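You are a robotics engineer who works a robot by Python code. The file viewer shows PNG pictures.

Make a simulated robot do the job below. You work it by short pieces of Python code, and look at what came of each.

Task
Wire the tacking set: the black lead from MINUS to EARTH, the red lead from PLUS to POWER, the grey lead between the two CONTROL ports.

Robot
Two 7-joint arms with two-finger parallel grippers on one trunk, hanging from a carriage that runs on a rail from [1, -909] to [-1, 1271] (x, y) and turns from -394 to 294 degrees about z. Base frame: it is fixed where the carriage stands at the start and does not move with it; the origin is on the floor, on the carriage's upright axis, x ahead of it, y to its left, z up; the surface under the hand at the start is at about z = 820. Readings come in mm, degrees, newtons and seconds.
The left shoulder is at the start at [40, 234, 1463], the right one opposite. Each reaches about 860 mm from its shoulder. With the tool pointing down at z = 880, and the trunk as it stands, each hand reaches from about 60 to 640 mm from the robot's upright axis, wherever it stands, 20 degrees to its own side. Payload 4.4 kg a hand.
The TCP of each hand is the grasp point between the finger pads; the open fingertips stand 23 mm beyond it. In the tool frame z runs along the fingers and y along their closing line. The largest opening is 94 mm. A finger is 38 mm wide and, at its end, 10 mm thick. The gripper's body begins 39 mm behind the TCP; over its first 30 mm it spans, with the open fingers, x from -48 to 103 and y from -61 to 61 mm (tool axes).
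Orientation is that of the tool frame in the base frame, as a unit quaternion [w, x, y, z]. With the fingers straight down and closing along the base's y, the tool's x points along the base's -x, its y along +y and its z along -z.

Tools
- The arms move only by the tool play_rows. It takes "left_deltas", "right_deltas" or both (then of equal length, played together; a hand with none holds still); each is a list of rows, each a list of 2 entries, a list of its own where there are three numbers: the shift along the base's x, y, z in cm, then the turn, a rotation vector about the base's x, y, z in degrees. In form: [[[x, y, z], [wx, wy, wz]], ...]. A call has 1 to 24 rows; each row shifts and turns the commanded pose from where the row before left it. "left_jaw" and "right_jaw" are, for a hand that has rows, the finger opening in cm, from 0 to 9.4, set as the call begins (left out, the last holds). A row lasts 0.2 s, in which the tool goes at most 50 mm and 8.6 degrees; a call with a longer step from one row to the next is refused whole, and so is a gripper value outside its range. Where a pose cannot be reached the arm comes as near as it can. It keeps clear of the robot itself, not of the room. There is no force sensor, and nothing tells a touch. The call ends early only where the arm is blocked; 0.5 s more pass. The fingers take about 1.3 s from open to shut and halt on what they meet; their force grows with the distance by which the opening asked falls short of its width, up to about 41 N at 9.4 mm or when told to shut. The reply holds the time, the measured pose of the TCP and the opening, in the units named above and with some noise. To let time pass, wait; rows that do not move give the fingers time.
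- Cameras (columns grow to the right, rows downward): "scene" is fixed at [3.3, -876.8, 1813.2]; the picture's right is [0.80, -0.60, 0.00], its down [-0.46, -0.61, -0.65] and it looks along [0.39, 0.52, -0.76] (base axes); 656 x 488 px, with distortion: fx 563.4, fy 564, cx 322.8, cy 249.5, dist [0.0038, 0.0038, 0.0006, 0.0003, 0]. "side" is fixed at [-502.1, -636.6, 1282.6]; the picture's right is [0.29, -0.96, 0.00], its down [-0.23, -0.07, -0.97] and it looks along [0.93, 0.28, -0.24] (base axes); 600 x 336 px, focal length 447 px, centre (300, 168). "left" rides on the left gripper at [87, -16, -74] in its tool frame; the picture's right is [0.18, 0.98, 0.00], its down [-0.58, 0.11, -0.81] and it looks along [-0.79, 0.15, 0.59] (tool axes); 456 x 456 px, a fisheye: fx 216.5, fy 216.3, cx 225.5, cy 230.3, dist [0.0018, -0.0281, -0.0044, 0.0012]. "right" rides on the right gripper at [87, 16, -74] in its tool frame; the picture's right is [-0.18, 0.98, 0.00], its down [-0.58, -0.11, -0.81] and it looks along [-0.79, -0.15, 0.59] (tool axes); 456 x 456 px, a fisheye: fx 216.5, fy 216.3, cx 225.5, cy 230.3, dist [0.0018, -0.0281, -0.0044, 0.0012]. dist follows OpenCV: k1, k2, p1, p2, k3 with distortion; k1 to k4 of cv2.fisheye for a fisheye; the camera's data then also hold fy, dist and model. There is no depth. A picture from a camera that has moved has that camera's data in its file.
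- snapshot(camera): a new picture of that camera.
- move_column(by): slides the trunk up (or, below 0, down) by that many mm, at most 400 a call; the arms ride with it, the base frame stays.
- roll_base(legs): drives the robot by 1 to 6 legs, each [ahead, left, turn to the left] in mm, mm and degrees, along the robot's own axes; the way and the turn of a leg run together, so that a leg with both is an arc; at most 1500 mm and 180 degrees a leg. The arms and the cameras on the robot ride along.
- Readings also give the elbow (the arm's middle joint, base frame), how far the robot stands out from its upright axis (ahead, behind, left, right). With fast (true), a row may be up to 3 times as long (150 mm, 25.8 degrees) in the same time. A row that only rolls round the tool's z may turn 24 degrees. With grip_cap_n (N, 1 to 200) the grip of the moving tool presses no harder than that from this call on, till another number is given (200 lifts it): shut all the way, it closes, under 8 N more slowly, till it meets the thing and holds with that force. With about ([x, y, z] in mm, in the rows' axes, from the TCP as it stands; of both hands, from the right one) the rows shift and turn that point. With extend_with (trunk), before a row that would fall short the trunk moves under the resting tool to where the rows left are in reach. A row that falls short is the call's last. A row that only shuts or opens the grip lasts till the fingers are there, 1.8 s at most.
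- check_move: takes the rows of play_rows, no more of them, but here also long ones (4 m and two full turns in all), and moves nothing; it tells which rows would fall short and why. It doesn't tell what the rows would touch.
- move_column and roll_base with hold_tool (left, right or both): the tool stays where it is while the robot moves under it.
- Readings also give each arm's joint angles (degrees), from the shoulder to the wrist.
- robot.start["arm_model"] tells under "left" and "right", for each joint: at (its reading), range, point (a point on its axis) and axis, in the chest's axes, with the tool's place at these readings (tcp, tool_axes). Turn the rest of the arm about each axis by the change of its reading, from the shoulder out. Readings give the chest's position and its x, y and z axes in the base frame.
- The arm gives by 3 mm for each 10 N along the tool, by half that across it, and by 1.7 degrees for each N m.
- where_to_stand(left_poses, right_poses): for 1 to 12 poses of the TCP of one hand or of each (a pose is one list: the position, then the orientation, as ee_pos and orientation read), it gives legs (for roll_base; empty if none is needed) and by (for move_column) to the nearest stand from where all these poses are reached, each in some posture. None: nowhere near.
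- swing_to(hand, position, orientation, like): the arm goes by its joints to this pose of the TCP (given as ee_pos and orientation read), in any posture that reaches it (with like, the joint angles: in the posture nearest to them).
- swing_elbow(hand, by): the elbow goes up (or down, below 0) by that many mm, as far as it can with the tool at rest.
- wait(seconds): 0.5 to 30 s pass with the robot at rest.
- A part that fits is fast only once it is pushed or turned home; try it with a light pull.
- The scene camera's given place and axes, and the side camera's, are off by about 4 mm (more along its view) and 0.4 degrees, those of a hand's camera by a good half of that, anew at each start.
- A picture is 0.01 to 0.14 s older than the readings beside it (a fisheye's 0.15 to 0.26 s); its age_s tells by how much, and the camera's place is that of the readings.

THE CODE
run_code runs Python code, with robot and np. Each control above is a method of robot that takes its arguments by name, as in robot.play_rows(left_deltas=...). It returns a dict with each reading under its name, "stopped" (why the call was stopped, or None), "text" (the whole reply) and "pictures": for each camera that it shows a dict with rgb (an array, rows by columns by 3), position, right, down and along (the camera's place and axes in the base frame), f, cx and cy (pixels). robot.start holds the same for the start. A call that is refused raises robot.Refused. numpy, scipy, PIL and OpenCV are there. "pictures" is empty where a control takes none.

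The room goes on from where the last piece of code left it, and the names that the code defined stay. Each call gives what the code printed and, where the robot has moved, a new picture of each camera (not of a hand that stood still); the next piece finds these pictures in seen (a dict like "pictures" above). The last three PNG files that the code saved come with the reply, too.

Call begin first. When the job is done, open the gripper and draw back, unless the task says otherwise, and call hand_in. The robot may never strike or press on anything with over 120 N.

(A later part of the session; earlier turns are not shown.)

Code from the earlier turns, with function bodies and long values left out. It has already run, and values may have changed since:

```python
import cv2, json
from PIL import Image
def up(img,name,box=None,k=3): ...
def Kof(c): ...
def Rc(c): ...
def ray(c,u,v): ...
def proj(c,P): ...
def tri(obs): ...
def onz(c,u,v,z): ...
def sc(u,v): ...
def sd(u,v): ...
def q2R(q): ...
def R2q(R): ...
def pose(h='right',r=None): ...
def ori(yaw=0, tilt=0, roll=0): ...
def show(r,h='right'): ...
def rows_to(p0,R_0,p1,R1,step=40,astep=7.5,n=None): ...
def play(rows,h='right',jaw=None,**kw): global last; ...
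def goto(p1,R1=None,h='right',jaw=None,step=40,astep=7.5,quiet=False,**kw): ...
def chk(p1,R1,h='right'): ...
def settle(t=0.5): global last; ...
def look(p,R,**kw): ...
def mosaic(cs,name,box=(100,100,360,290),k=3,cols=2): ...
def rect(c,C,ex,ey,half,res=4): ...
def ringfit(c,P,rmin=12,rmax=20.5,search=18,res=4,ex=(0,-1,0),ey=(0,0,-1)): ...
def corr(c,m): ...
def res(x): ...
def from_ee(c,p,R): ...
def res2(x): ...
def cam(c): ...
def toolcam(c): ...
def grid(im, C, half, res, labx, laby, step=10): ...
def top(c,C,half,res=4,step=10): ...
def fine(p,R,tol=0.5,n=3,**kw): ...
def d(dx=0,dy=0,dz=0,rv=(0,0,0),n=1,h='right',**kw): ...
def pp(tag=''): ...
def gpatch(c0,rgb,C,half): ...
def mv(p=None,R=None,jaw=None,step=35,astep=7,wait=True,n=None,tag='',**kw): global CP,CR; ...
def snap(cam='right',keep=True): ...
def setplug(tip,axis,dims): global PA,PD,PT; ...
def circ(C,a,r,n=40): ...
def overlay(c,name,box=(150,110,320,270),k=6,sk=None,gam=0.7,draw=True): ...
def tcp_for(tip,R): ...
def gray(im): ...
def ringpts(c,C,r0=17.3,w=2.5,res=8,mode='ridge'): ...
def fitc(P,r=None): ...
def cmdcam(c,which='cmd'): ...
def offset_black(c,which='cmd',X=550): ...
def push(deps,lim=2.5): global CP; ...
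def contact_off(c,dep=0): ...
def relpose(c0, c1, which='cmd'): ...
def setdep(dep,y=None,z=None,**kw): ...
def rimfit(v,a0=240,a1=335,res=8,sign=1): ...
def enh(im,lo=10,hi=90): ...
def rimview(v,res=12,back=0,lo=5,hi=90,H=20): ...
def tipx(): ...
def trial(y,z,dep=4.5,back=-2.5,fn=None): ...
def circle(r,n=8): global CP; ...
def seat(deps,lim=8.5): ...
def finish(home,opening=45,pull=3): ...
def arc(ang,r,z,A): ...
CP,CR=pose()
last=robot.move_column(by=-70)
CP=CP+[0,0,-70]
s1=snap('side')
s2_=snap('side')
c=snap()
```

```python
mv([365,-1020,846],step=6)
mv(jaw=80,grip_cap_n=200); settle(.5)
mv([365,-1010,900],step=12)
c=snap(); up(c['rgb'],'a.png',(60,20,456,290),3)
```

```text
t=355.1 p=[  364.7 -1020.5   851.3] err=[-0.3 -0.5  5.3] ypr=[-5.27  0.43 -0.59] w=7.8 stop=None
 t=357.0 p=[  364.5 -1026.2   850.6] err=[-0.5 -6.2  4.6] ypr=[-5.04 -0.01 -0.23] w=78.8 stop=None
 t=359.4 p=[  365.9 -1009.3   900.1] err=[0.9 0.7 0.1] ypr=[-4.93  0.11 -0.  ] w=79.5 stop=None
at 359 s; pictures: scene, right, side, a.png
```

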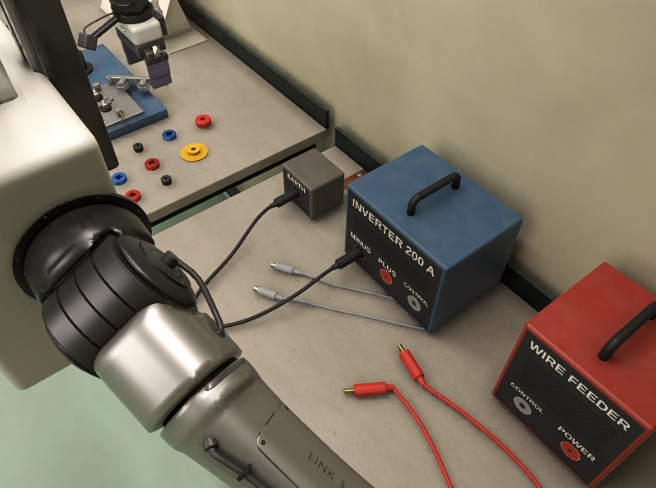

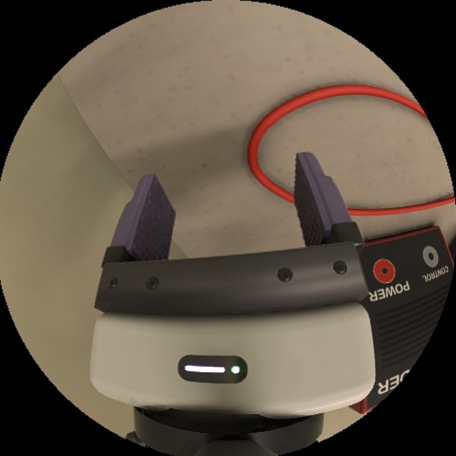

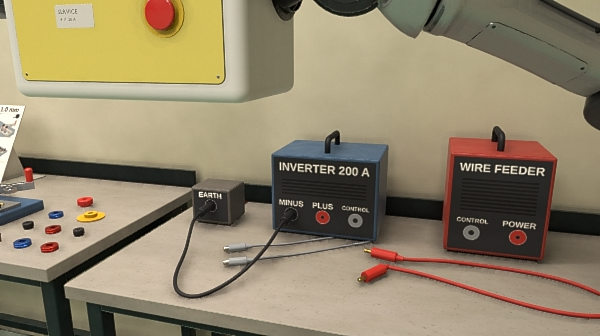

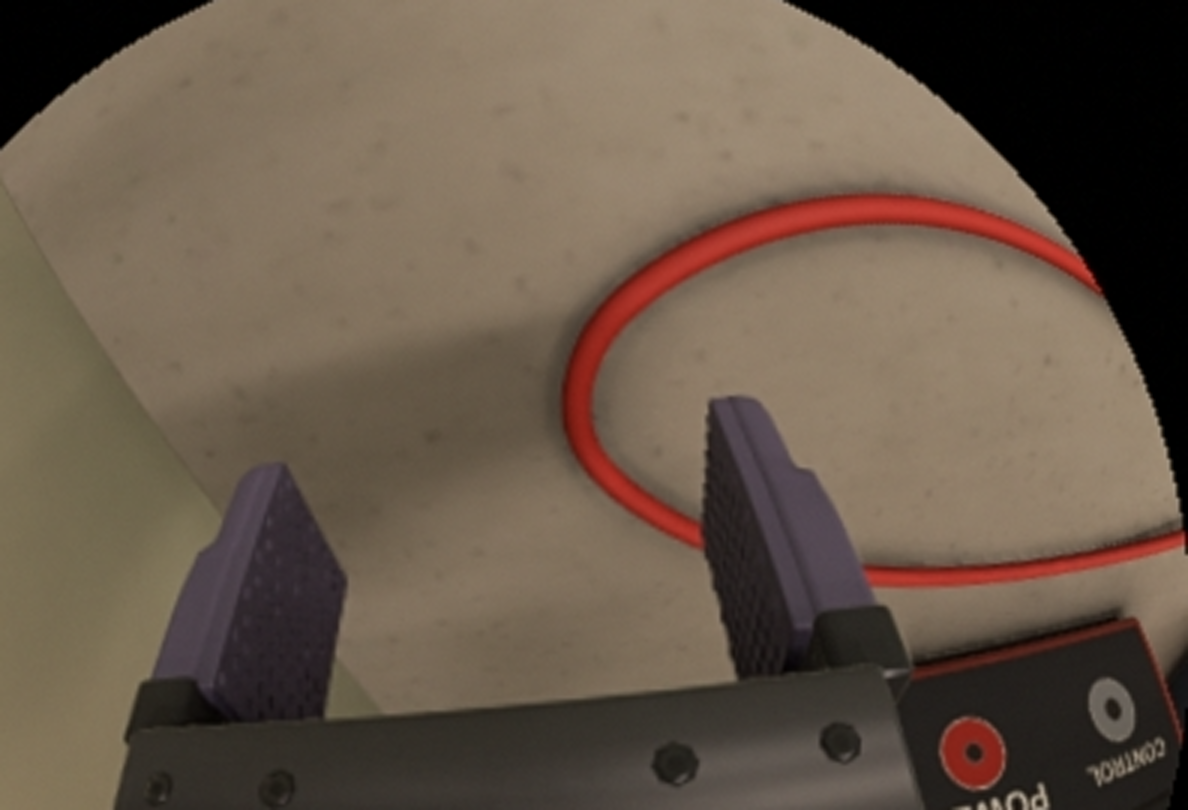

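```python
mv([380,-950,1000],ori(0,0),step=25,wait=False)
mv([420,-680,1040],ori(0,0))
def rebase(legs,hold=None):
    global last,CP,CR
    kw={'hold_tool':hold} if hold else {}
    last=robot.roll_base(legs=legs,**kw); settle(1); print(last['stopped'],last['robot x, y, heading'],last['chest position'])
    CP,CR=pose(); show(last)
rebase([[0,300,0]])
mv([400,-400,1020],ori(0,0),jaw=94)
c=snap(); Image.fromarray(top(cam(c),[400,-400,823],(230,160),3.5,20)).save('a.png')
```

```text
t=361.0 p=[ 379.2 -949.4  999. ] err=[-0.8  0.6 -1. ] ypr=[ 0.11 -0.23 -0.11] w=79.5 stop=None
 t=363.6 p=[ 421.1 -679.7 1039.1] err=[ 1.1  0.3 -0.9] ypr=[ 0.11 -0.11 -0.11] w=79.5 stop=None
None [-2.7, -4.5, -0.1] [-0.7, -2.8, 1393.4]
t=366.9 right p=[ 419.  -380.2 1039.2] yaw/roll/tilt=0.0,-0.1,-0.1 w=79.5 stopped=None j=[38.7, 66.5, -59.4, 111.3, 66.0, -80.7, 41.5]
 t=369.0 p=[ 401.  -402.4 1019. ] err=[ 1.  -2.4 -1. ] ypr=[ 0.   -0.11 -0.11] w=93.6 stop=None
at 369 s; pictures: scene, right, left, side, a.png
```

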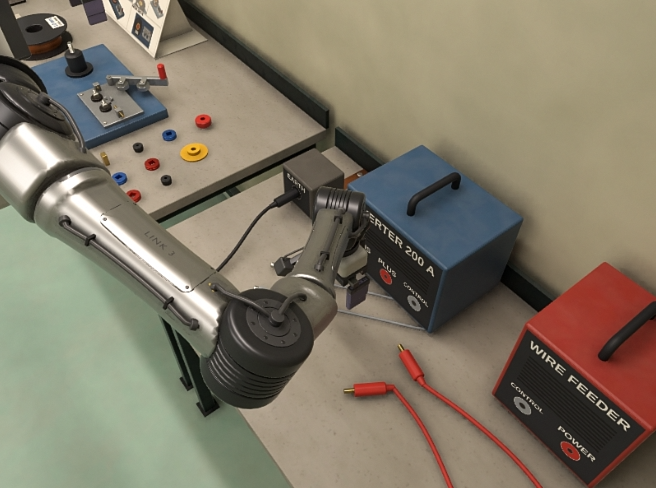

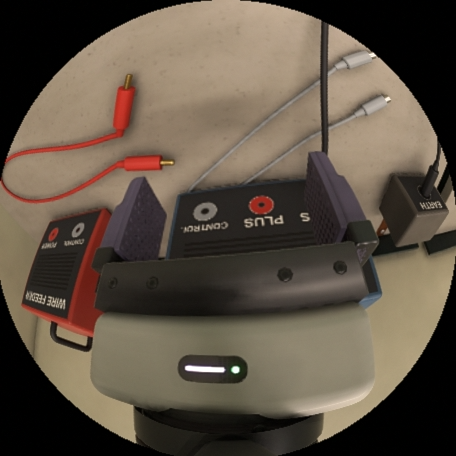

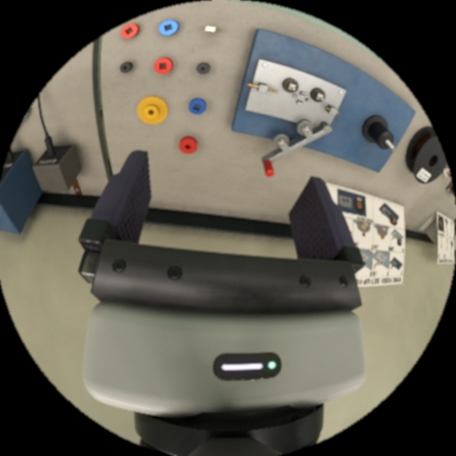

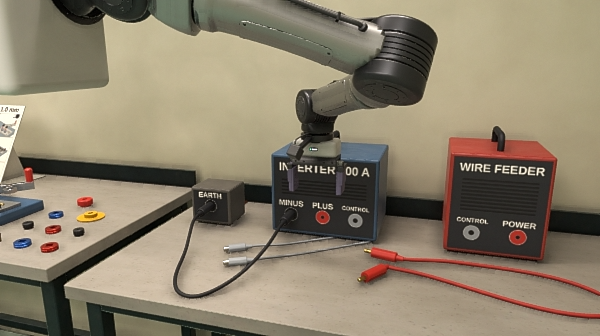

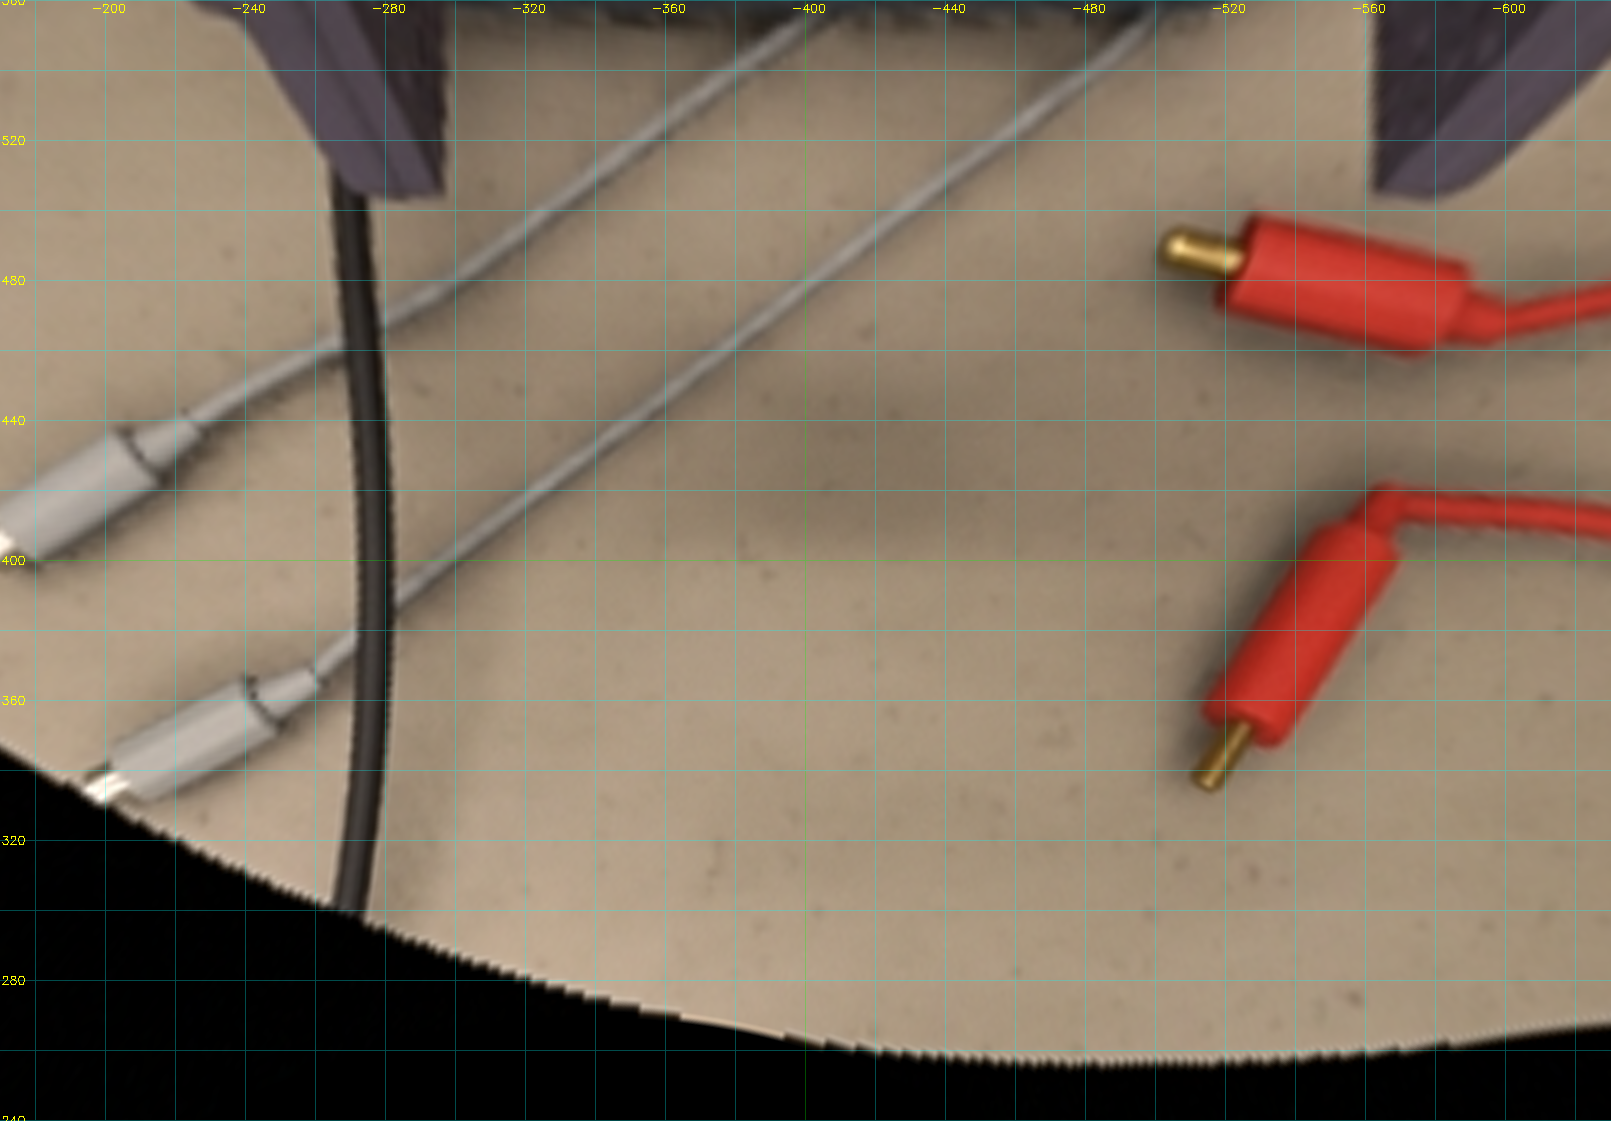

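```python
CP=CP+[0.5,-1.8,-0.5]
chk([432,-338,843],ori(-53.5,0))
mv([432,-338,940],ori(-53.5,0),jaw=24)
mv([432,-338,880],step=20)
c=snap(); Image.fromarray(top(cam(c),[430,-340,822.5],(60,60),6,10)).save('a.png')
```

```text
every row is in reach
 t=371.5 p=[ 432. -339.  940.] err=[ 0. -1.  0.] ypr=[-53.23  -0.31  -0.1 ] w=24.5 stop=None
 t=373.0 p=[ 431.2 -336.6  880.9] err=[-0.8  1.4  0.9] ypr=[-53.23  -0.31  -0.1 ] w=24.5 stop=None
at 373 s; pictures: scene, right, side, a.png
```

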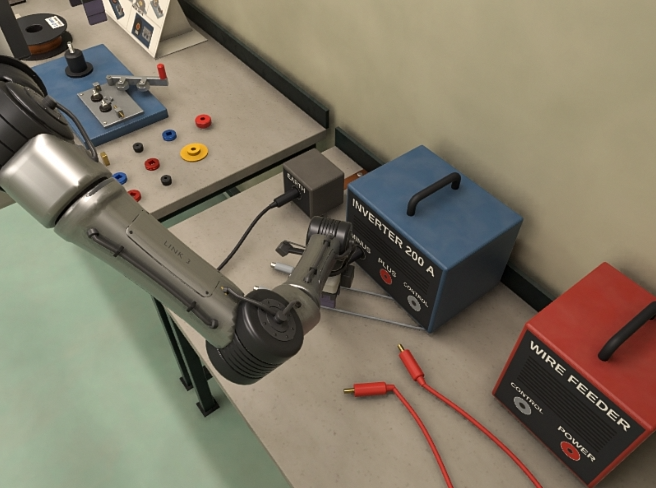

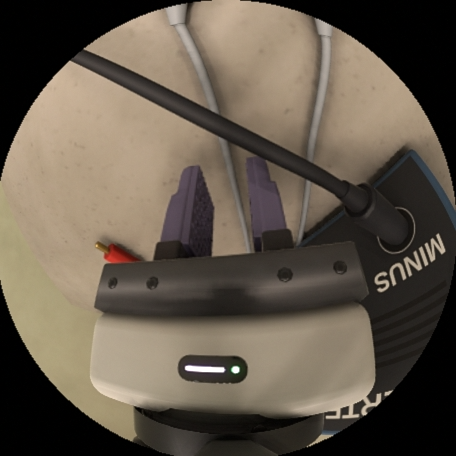

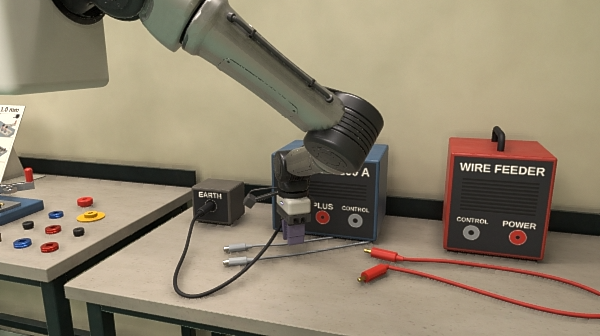

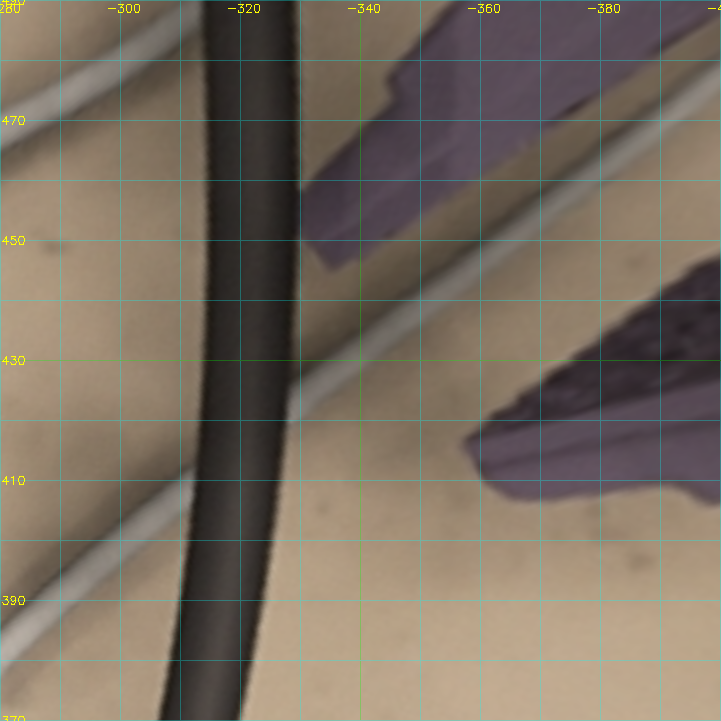

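```python
mv([432,-339.5,855],step=10,wait=False); mv([432,-339.5,843.2],step=5)
mv(jaw=0,grip_cap_n=15); settle(.5); pp()
c=snap(); up(c['rgb'],'a.png',(100,0,360,270),3)
mv([436,-346,852],step=5)
mv([470,-440,856],ori(-62,0),step=10)
sc_=snap('scene'); up(sc_['rgb'],'b.png',(240,220,460,400),5)
```

```text
t=373.9 p=[ 431.5 -339.8  855.2] err=[-0.5 -0.3  0.2] ypr=[-53.23  -0.41  -0.05] w=24.5 stop=None
 t=375.5 p=[ 431.6 -338.3  843.6] err=[-0.4  1.2  0.4] ypr=[-53.39  -0.36   0.05] w=24.5 stop=None
 t=377.5 p=[ 431.6 -338.5  843.7] err=[-0.4  1.   0.5] ypr=[-53.23  -0.1    0.05] w=5.5 stop=None
 378.0 [ 431.6 -338.5  843.7] [-53.23  -0.1    0.05] 5.5 [-0.7, -2.8, 1393.8] None
 t=379.6 p=[ 435.7 -344.9  853.2] err=[-0.3  1.1  1.2] ypr=[-53.23  -0.15  -0.05] w=5.5 stop=None
 t=382.9 p=[ 469.4 -439.1  857.8] err=[-0.6  0.9  1.8] ypr=[-61.75   0.    -0.  ] w=5.5 stop=None
at 383 s; pictures: scene, right, side, a.png, b.png
```

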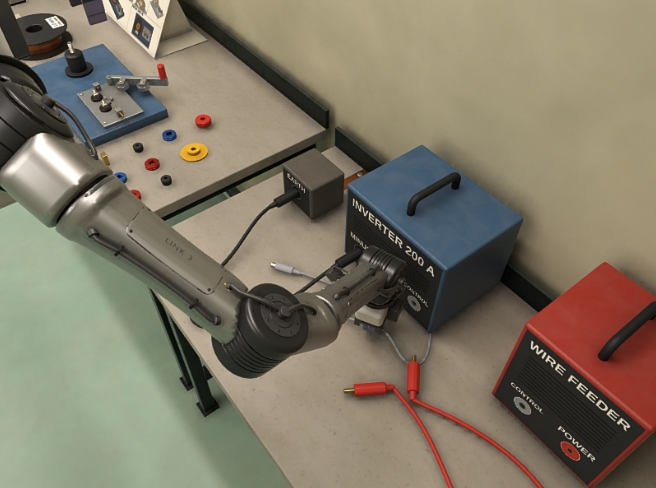

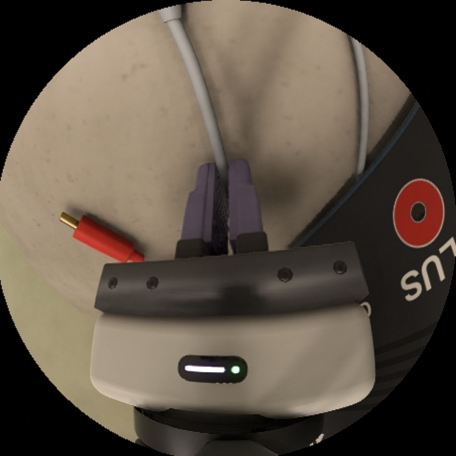

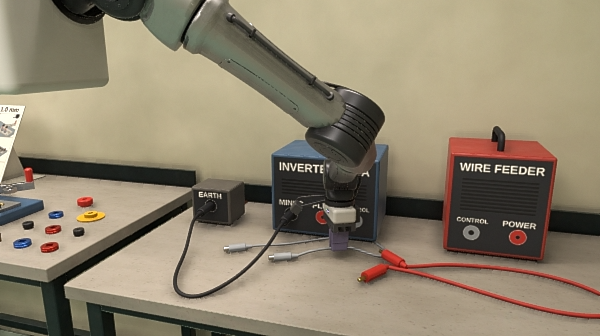

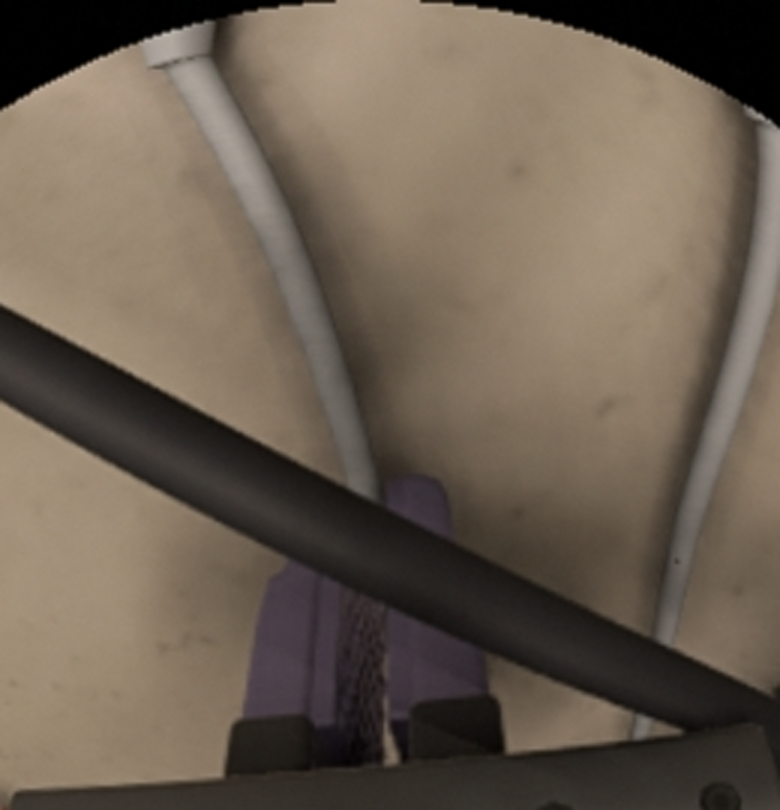

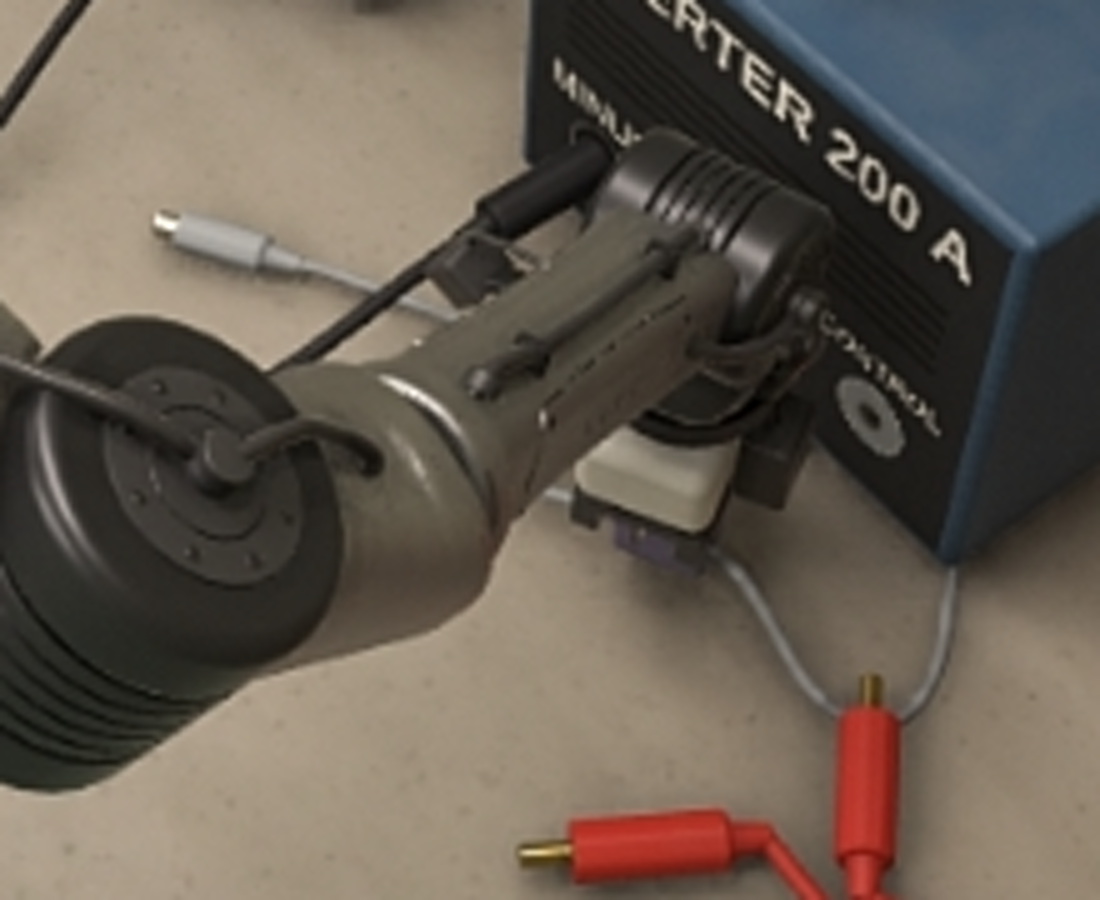

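```python
mv([450,-462,856],ori(-35,0),step=8,astep=4)
s1=snap('side')
mv([360,-452,852],ori(-13,0),step=10,astep=3)
s2_=snap('side'); mosaic([s1,s2_],'a.png',(160,190,440,320),5,1)
```

```text
t=385.3 p=[ 448.6 -461.   857.2] err=[-1.4  1.   1.2] ypr=[-35.02  -0.22   0.07] w=5.5 stop=None
 t=388.4 p=[ 360.7 -452.1  853.4] err=[ 0.7 -0.1  1.4] ypr=[-12.63  -0.08   0.35] w=5.5 stop=None
at 388 s; pictures: scene, right, side, a.png
```

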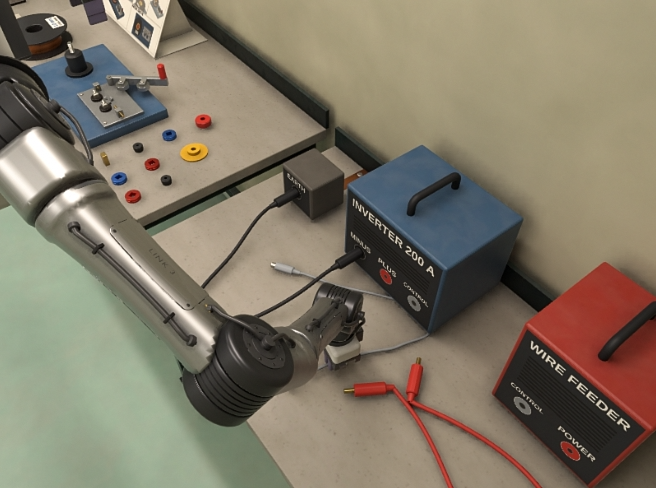

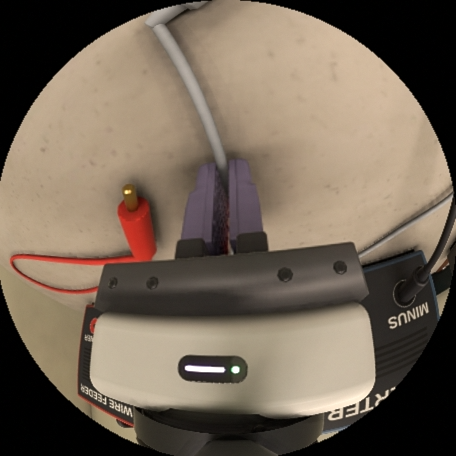

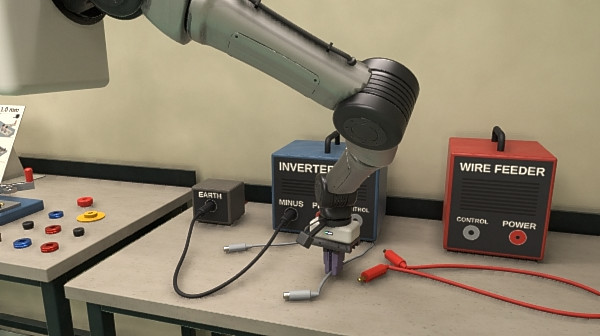

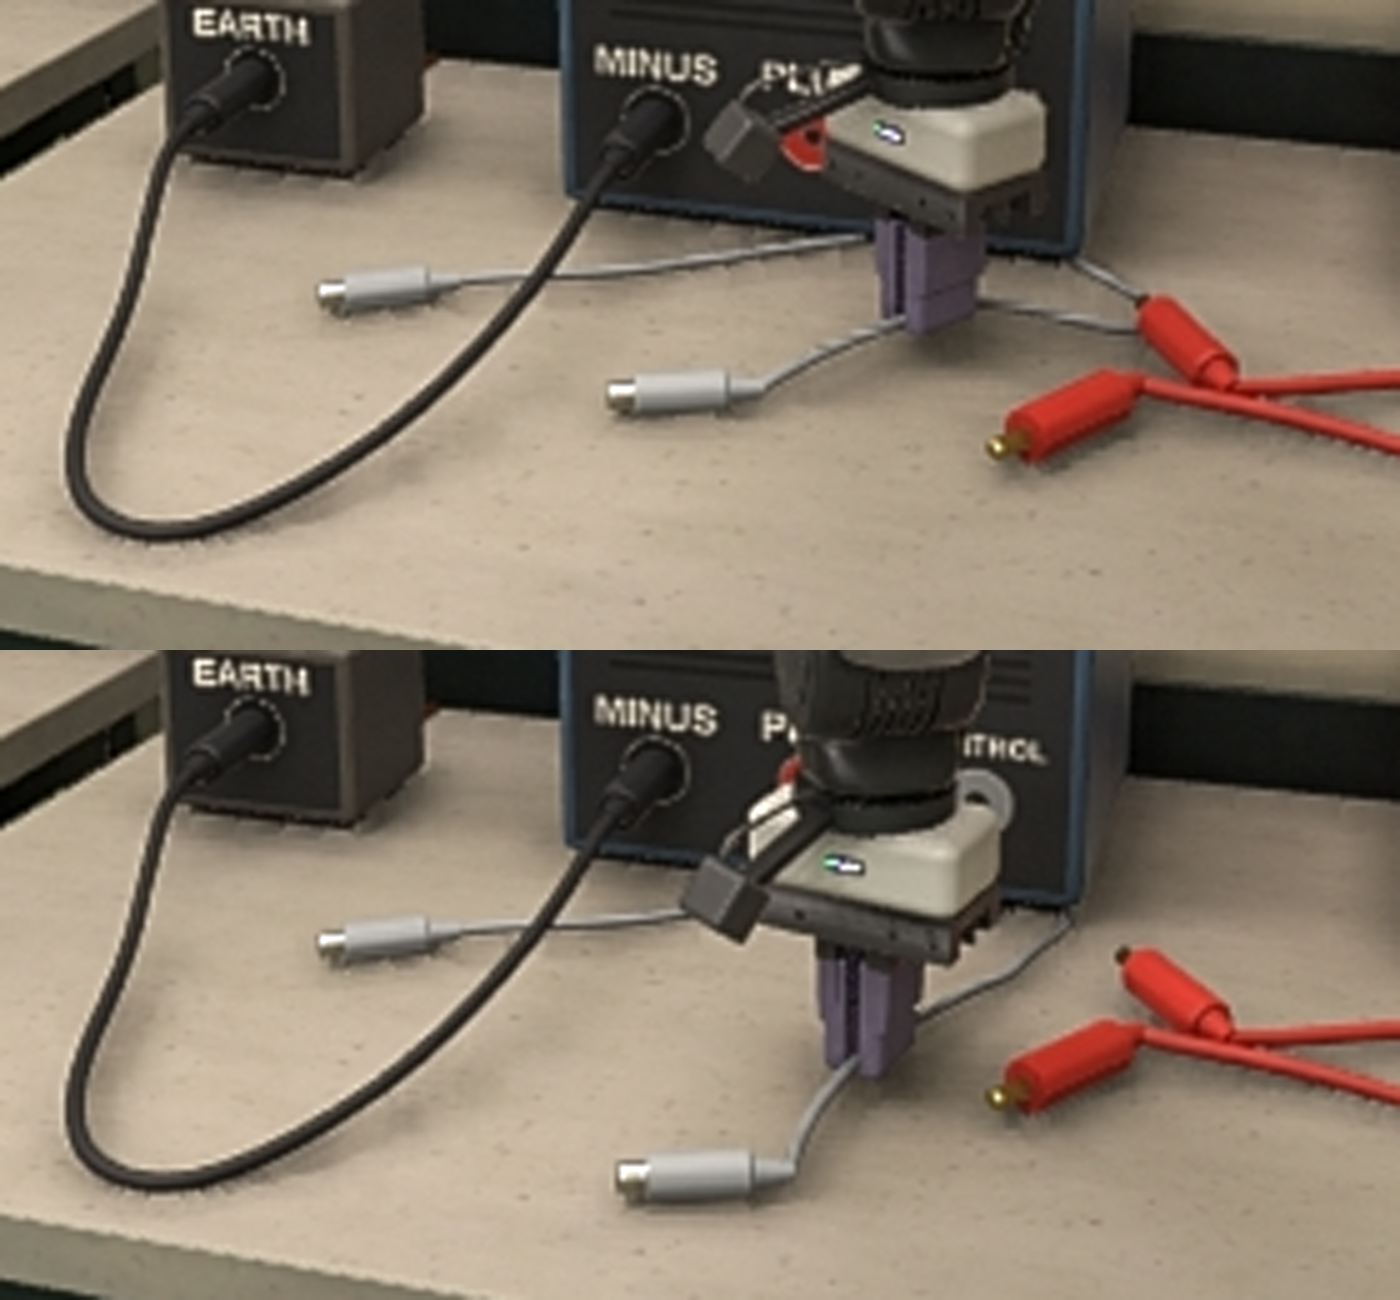

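```python
mv([358,-452,844.5],step=4)
mv(jaw=40,grip_cap_n=200); settle(.5)
mv([358,-452,930],step=20)
mv([280,-440,950],ori(-65,0))
c=snap(); Image.fromarray(top(cam(c),[270,-410,829],(90,90),5,10)).save('a.png')
```

```text
t=389.7 p=[ 360.8 -452.2  844.7] err=[ 2.8 -0.2  0.2] ypr=[-12.63   0.16   0.44] w=5.5 stop=None
 t=391.1 p=[ 356.6 -450.9  845.6] err=[-1.4  1.1  1.1] ypr=[-12.86  -0.1    0.13] w=40.5 stop=None
 t=393.6 p=[ 356.4 -450.3  931. ] err=[-1.6  1.7  1. ] ypr=[-12.86  -0.1    0.13] w=40.5 stop=None
 t=396.0 p=[ 277.3 -438.9  950.6] err=[-2.7  1.1  0.6] ypr=[-64.78  -0.22  -0.13] w=40.5 stop=None
at 396 s; pictures: scene, right, side, a.png
```

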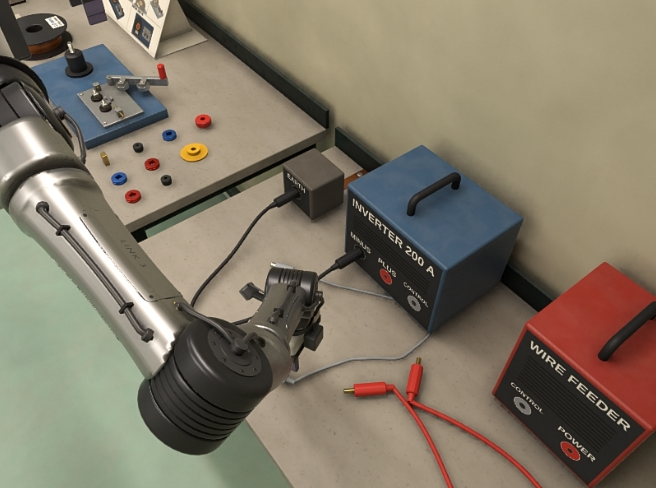

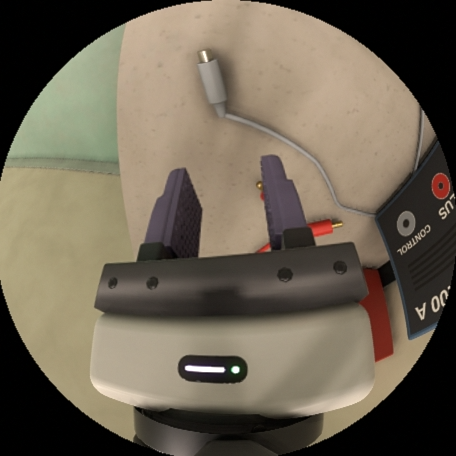

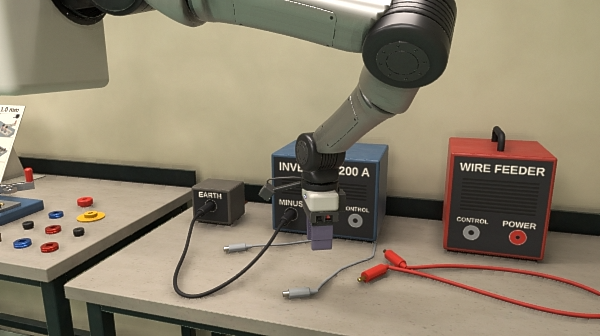

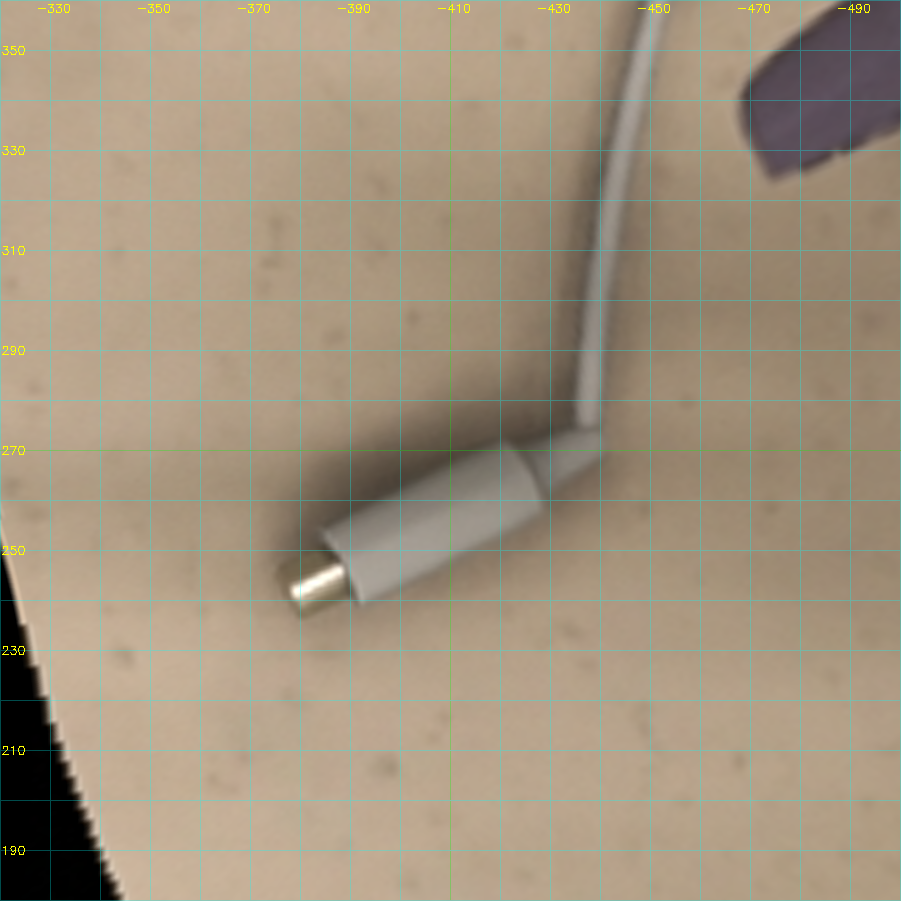

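```python
mv([275,-445,870],ori(-63,0),jaw=60); g1=snap()
mv([250,-400,872],ori(-63,20)); g2=snap()
def zoomat(c,P,name=None,half=45,k=9):
    u,v=np.round(proj(cam(c),P)).astype(int); u=np.clip(u,half,455-half); v=np.clip(v,half,455-half)
    im=cv2.resize(np.ascontiguousarray(c['rgb'][v-half:v+half,u-half:u+half]),None,fx=k,fy=k,interpolation=cv2.INTER_CUBIC)
    if name: Image.fromarray(im).save(name)
    return im
Image.fromarray(np.hstack([zoomat(g,[253,-401,829],half=70,k=6) for g in (g1,g2)])).save('a.png')
Image.fromarray(np.hstack([top(cam(g),[255,-405,829],(45,40),9,10) for g in (g1,g2)])).save('b.png')
```

```text
t=397.6 p=[ 273.9 -444.6  869.4] err=[-1.1  0.4 -0.6] ypr=[-62.77  -0.08   0.31] w=60.4 stop=None
 t=399.1 p=[ 248.9 -399.5  872.7] err=[-1.1  0.5  0.7] ypr=[-62.95  -0.12  20.32] w=60.4 stop=None
at 399 s; pictures: scene, right, side, a.png, b.png
```

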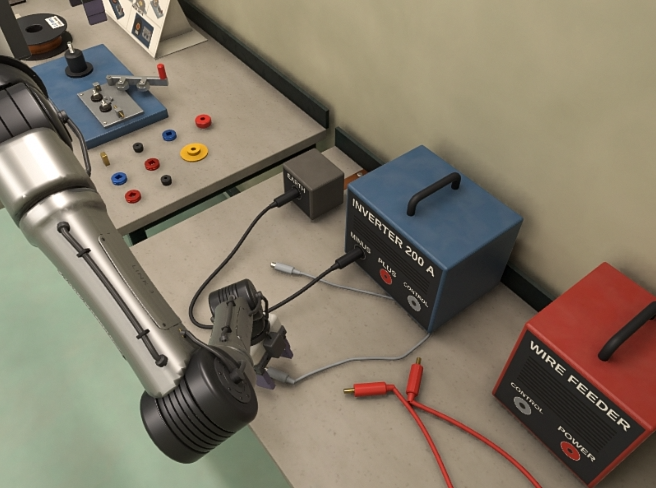

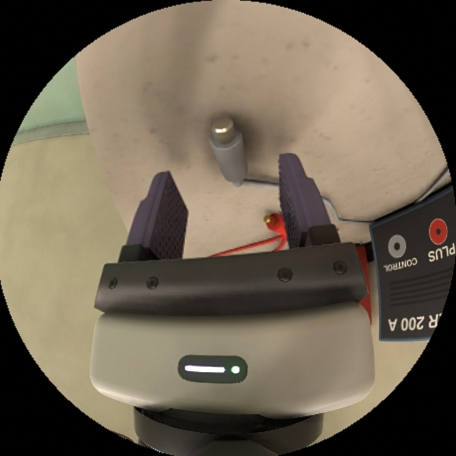

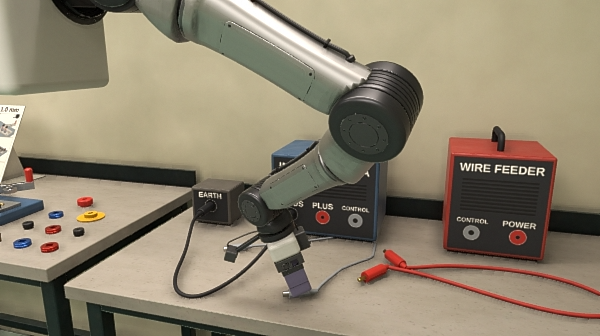

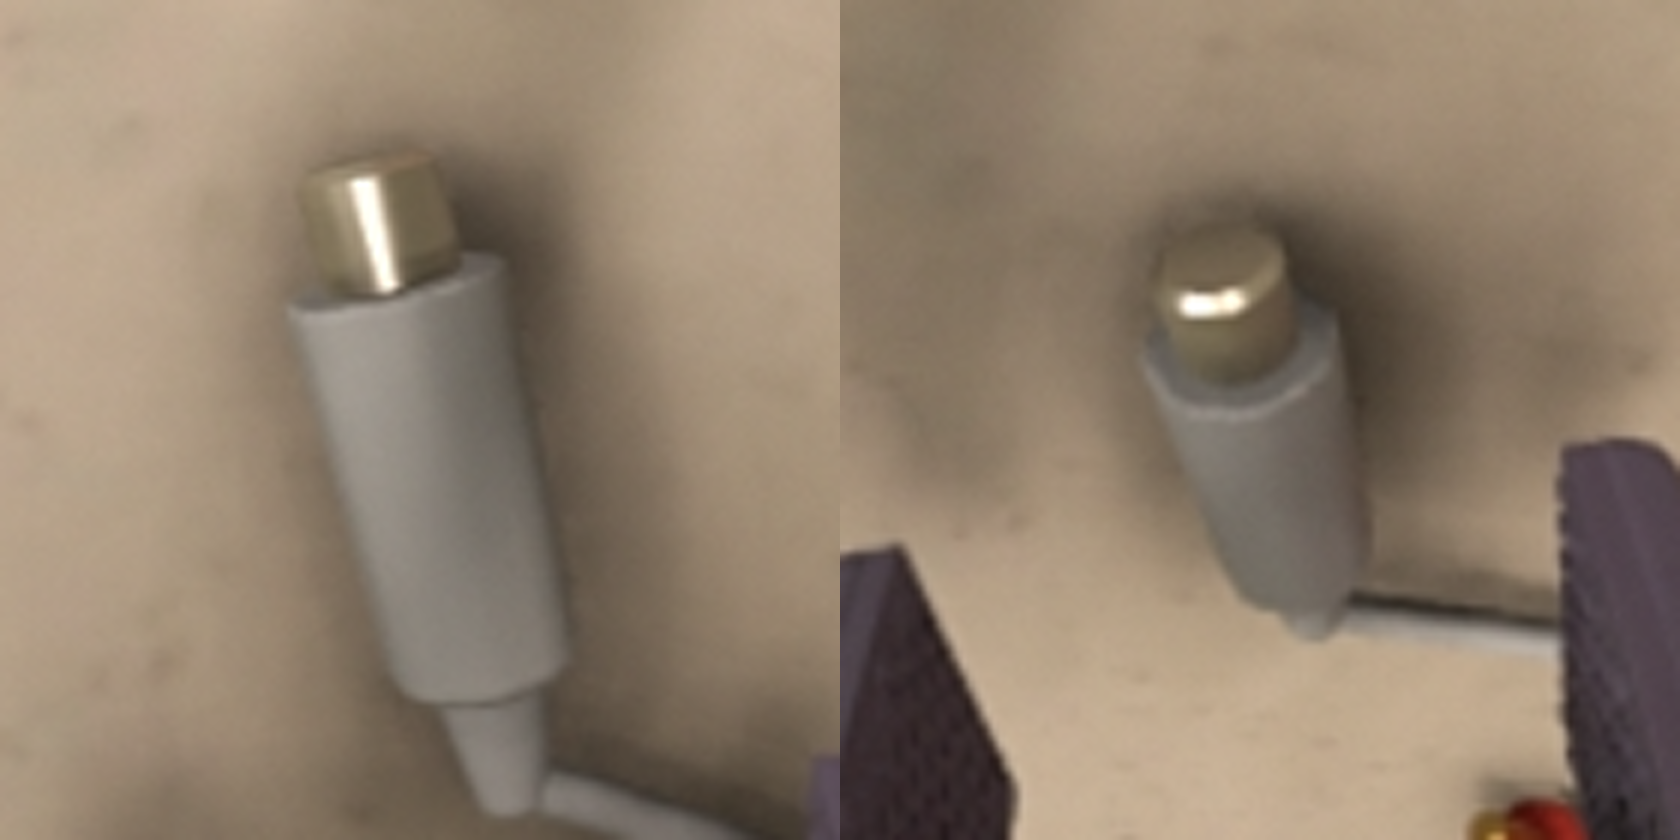

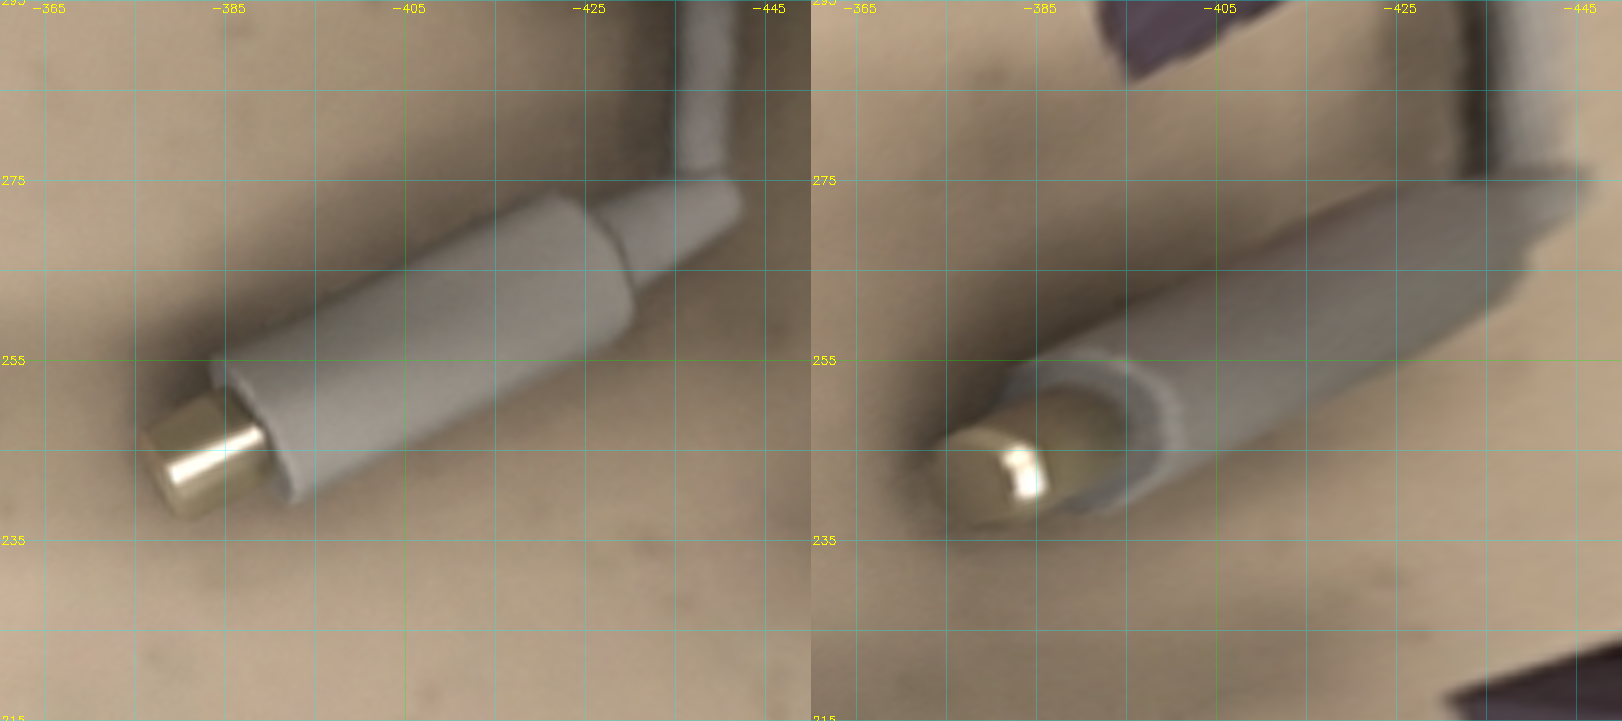

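```python
mv([257.5,-407.5,880],ori(-64,0),jaw=40); print(last['right_joint angles'])
mv([257.5,-407.5,845.5],step=8)
mv(jaw=0,grip_cap_n=25); settle(.5); pp()
mv(CP+[0,0,8],step=4,wait=False)
J0=np.array([272,-439.]); J1=np.array([290,-445.])
for f in np.linspace(0,1,6)[1:]:
    hd=116+f*150; J=J0+(J1-J0)*f
    mv([J[0]+34*np.cos(np.radians(hd)),J[1]+34*np.sin(np.radians(hd)),853.5],ori(hd-180,0),wait=False,astep=7.6)
mv([CP[0],CP[1],845.5],step=4)
mv(jaw=45,grip_cap_n=200); settle(.5)
mv(CP+[0,0,70],step=20); print(last['right_joint angles'])
c=snap(); Image.fromarray(top(cam(c),[290,-470,829],(80,80),5,10)).save('a.png')
```

```text
t=400.6 p=[ 256.4 -405.9  881.7] err=[-1.1  1.6  1.7] ypr=[-64.01  -0.1    0.06] w=40.4 stop=None
[7.6, 71.2, -60.8, 112.0, 44.6, -54.6, 113.2]
 t=402.4 p=[ 256.5 -407.   847.8] err=[-1.   0.5  2.3] ypr=[-64.01  -0.1    0.06] w=40.4 stop=None
 t=404.5 p=[ 256.5 -407.1  847.8] err=[-1.   0.4  2.3] ypr=[-64.01  -0.1    0.06] w=17.7 stop=None
 405.0 [ 256.6 -407.1  847.8] [-64.01  -0.1    0.06] 17.7 [-0.2, -3.5, 1393.0] None
 t=405.8 p=[ 256.5 -407.7  854.2] err=[-1.  -0.2  0.7] ypr=[-64.01  -0.1    0.06] w=17.7 stop=None
 t=407.1 p=[ 246.  -419.9  853.8] err=[-1.41  1.29  0.3 ] ypr=[-33.94  -0.08   0.14] w=17.7 stop=None
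 t=408.3 p=[ 244.9 -438.5  854.5] err=[-0.38  0.53  1.  ] ypr=[-3.78  0.11 -0.  ] w=17.7 stop=None
 t=409.6 p=[ 250.3 -456.3  853.5] err=[-1.94  1.2   0.  ] ypr=[26.13 -0.05  0.22] w=17.7 stop=None
 t=410.9 p=[ 266.3 -470.6  853.6] err=[-1.09  1.39  0.1 ] ypr=[56.05 -0.06  0.36] w=17.7 stop=None
 t=412.1 p=[ 287.7 -476.8  854.4] err=[0.07 2.12 0.9 ] ypr=[86.03 -0.07  0.25] w=17.7 stop=None
 t=413.4 p=[ 287.8 -477.1  846.9] err=[0.17 1.82 1.4 ] ypr=[85.87 -0.23  0.25] w=17.7 stop=None
 t=414.8 p=[ 287.8 -477.1  846.9] err=[0.17 1.82 1.4 ] ypr=[85.87 -0.23  0.25] w=44.7 stop=None
 t=417.1 p=[ 286.5 -477.1  915.8] err=[-1.13  1.82  0.3 ] ypr=[85.87 -0.23  0.25] w=44.7 stop=None
[31.8, 79.8, -83.1, 107.4, 59.3, -46.3, -46.5]
at 417 s; pictures: scene, right, side, a.png
```

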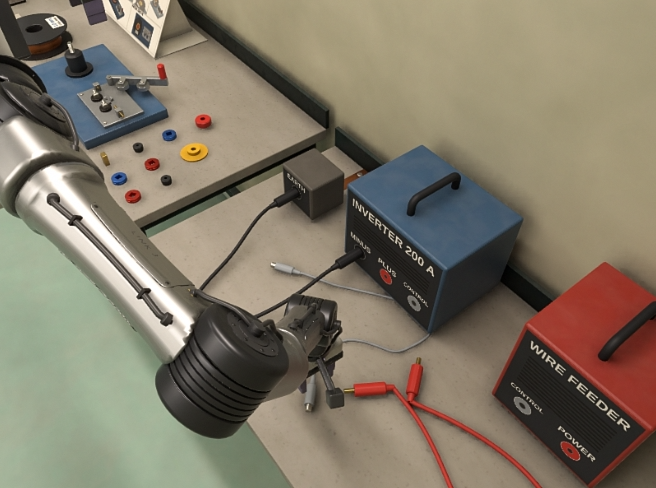

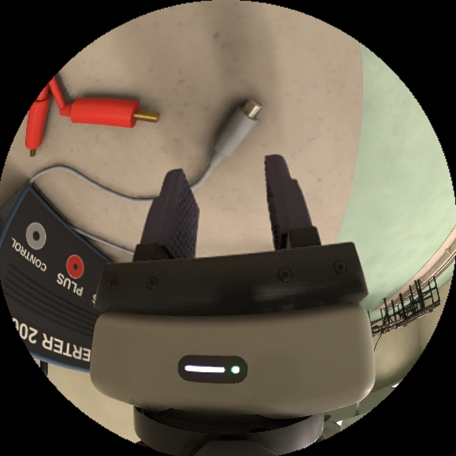

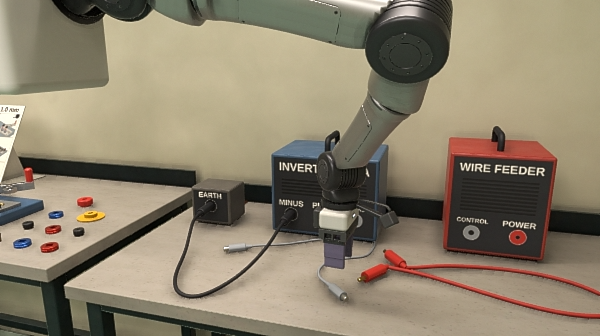

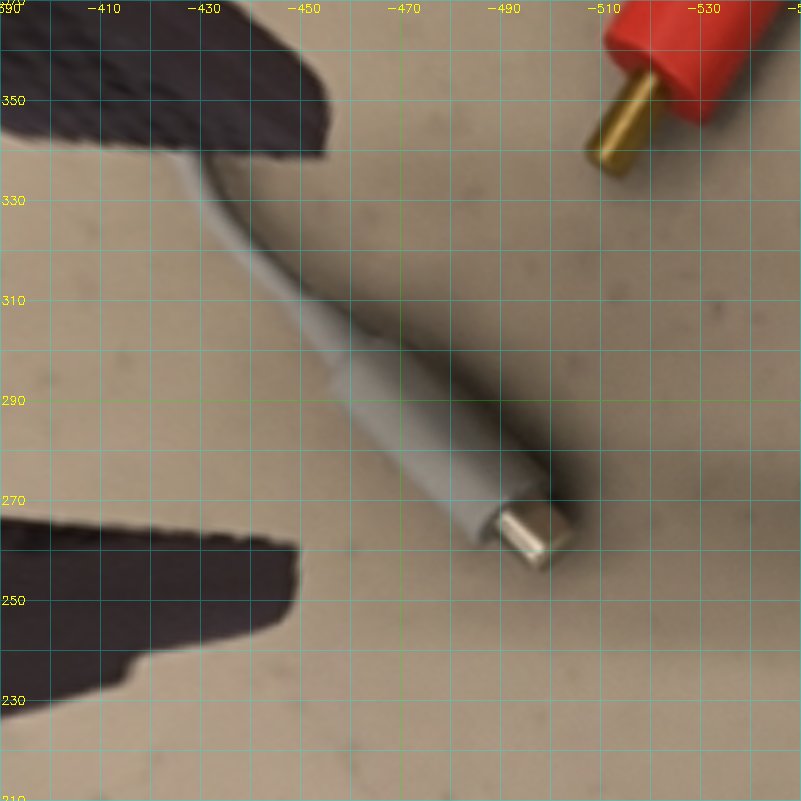

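```python
def rows_yaw(p0,y0,t0,p1,y1,t1,n):
    rows=[];pp_=np.array(p0,float);RR=ori(y0,t0)
    for f in np.linspace(0,1,n+1)[1:]:
        p=np.array(p0)+(np.array(p1,float)-p0)*f; R=ori(y0+(y1-y0)*f,t0+(t1-t0)*f)
        rows.append([list(map(float,(p-pp_)/10)),list(map(float,(R*RR.inv()).as_rotvec(degrees=True)))]); pp_,RR=p,R
    return rows
rw=rows_yaw(CP,86,0,[293,-467,930],-134,0,12)+rows_yaw([293,-467,930],-134,0,[293,-467,849],-134,22,4)
print(robot.check_move(right_deltas=rw)['text'])
```

```text
every row is in reach
at 417 s; pictures: scene, side
```

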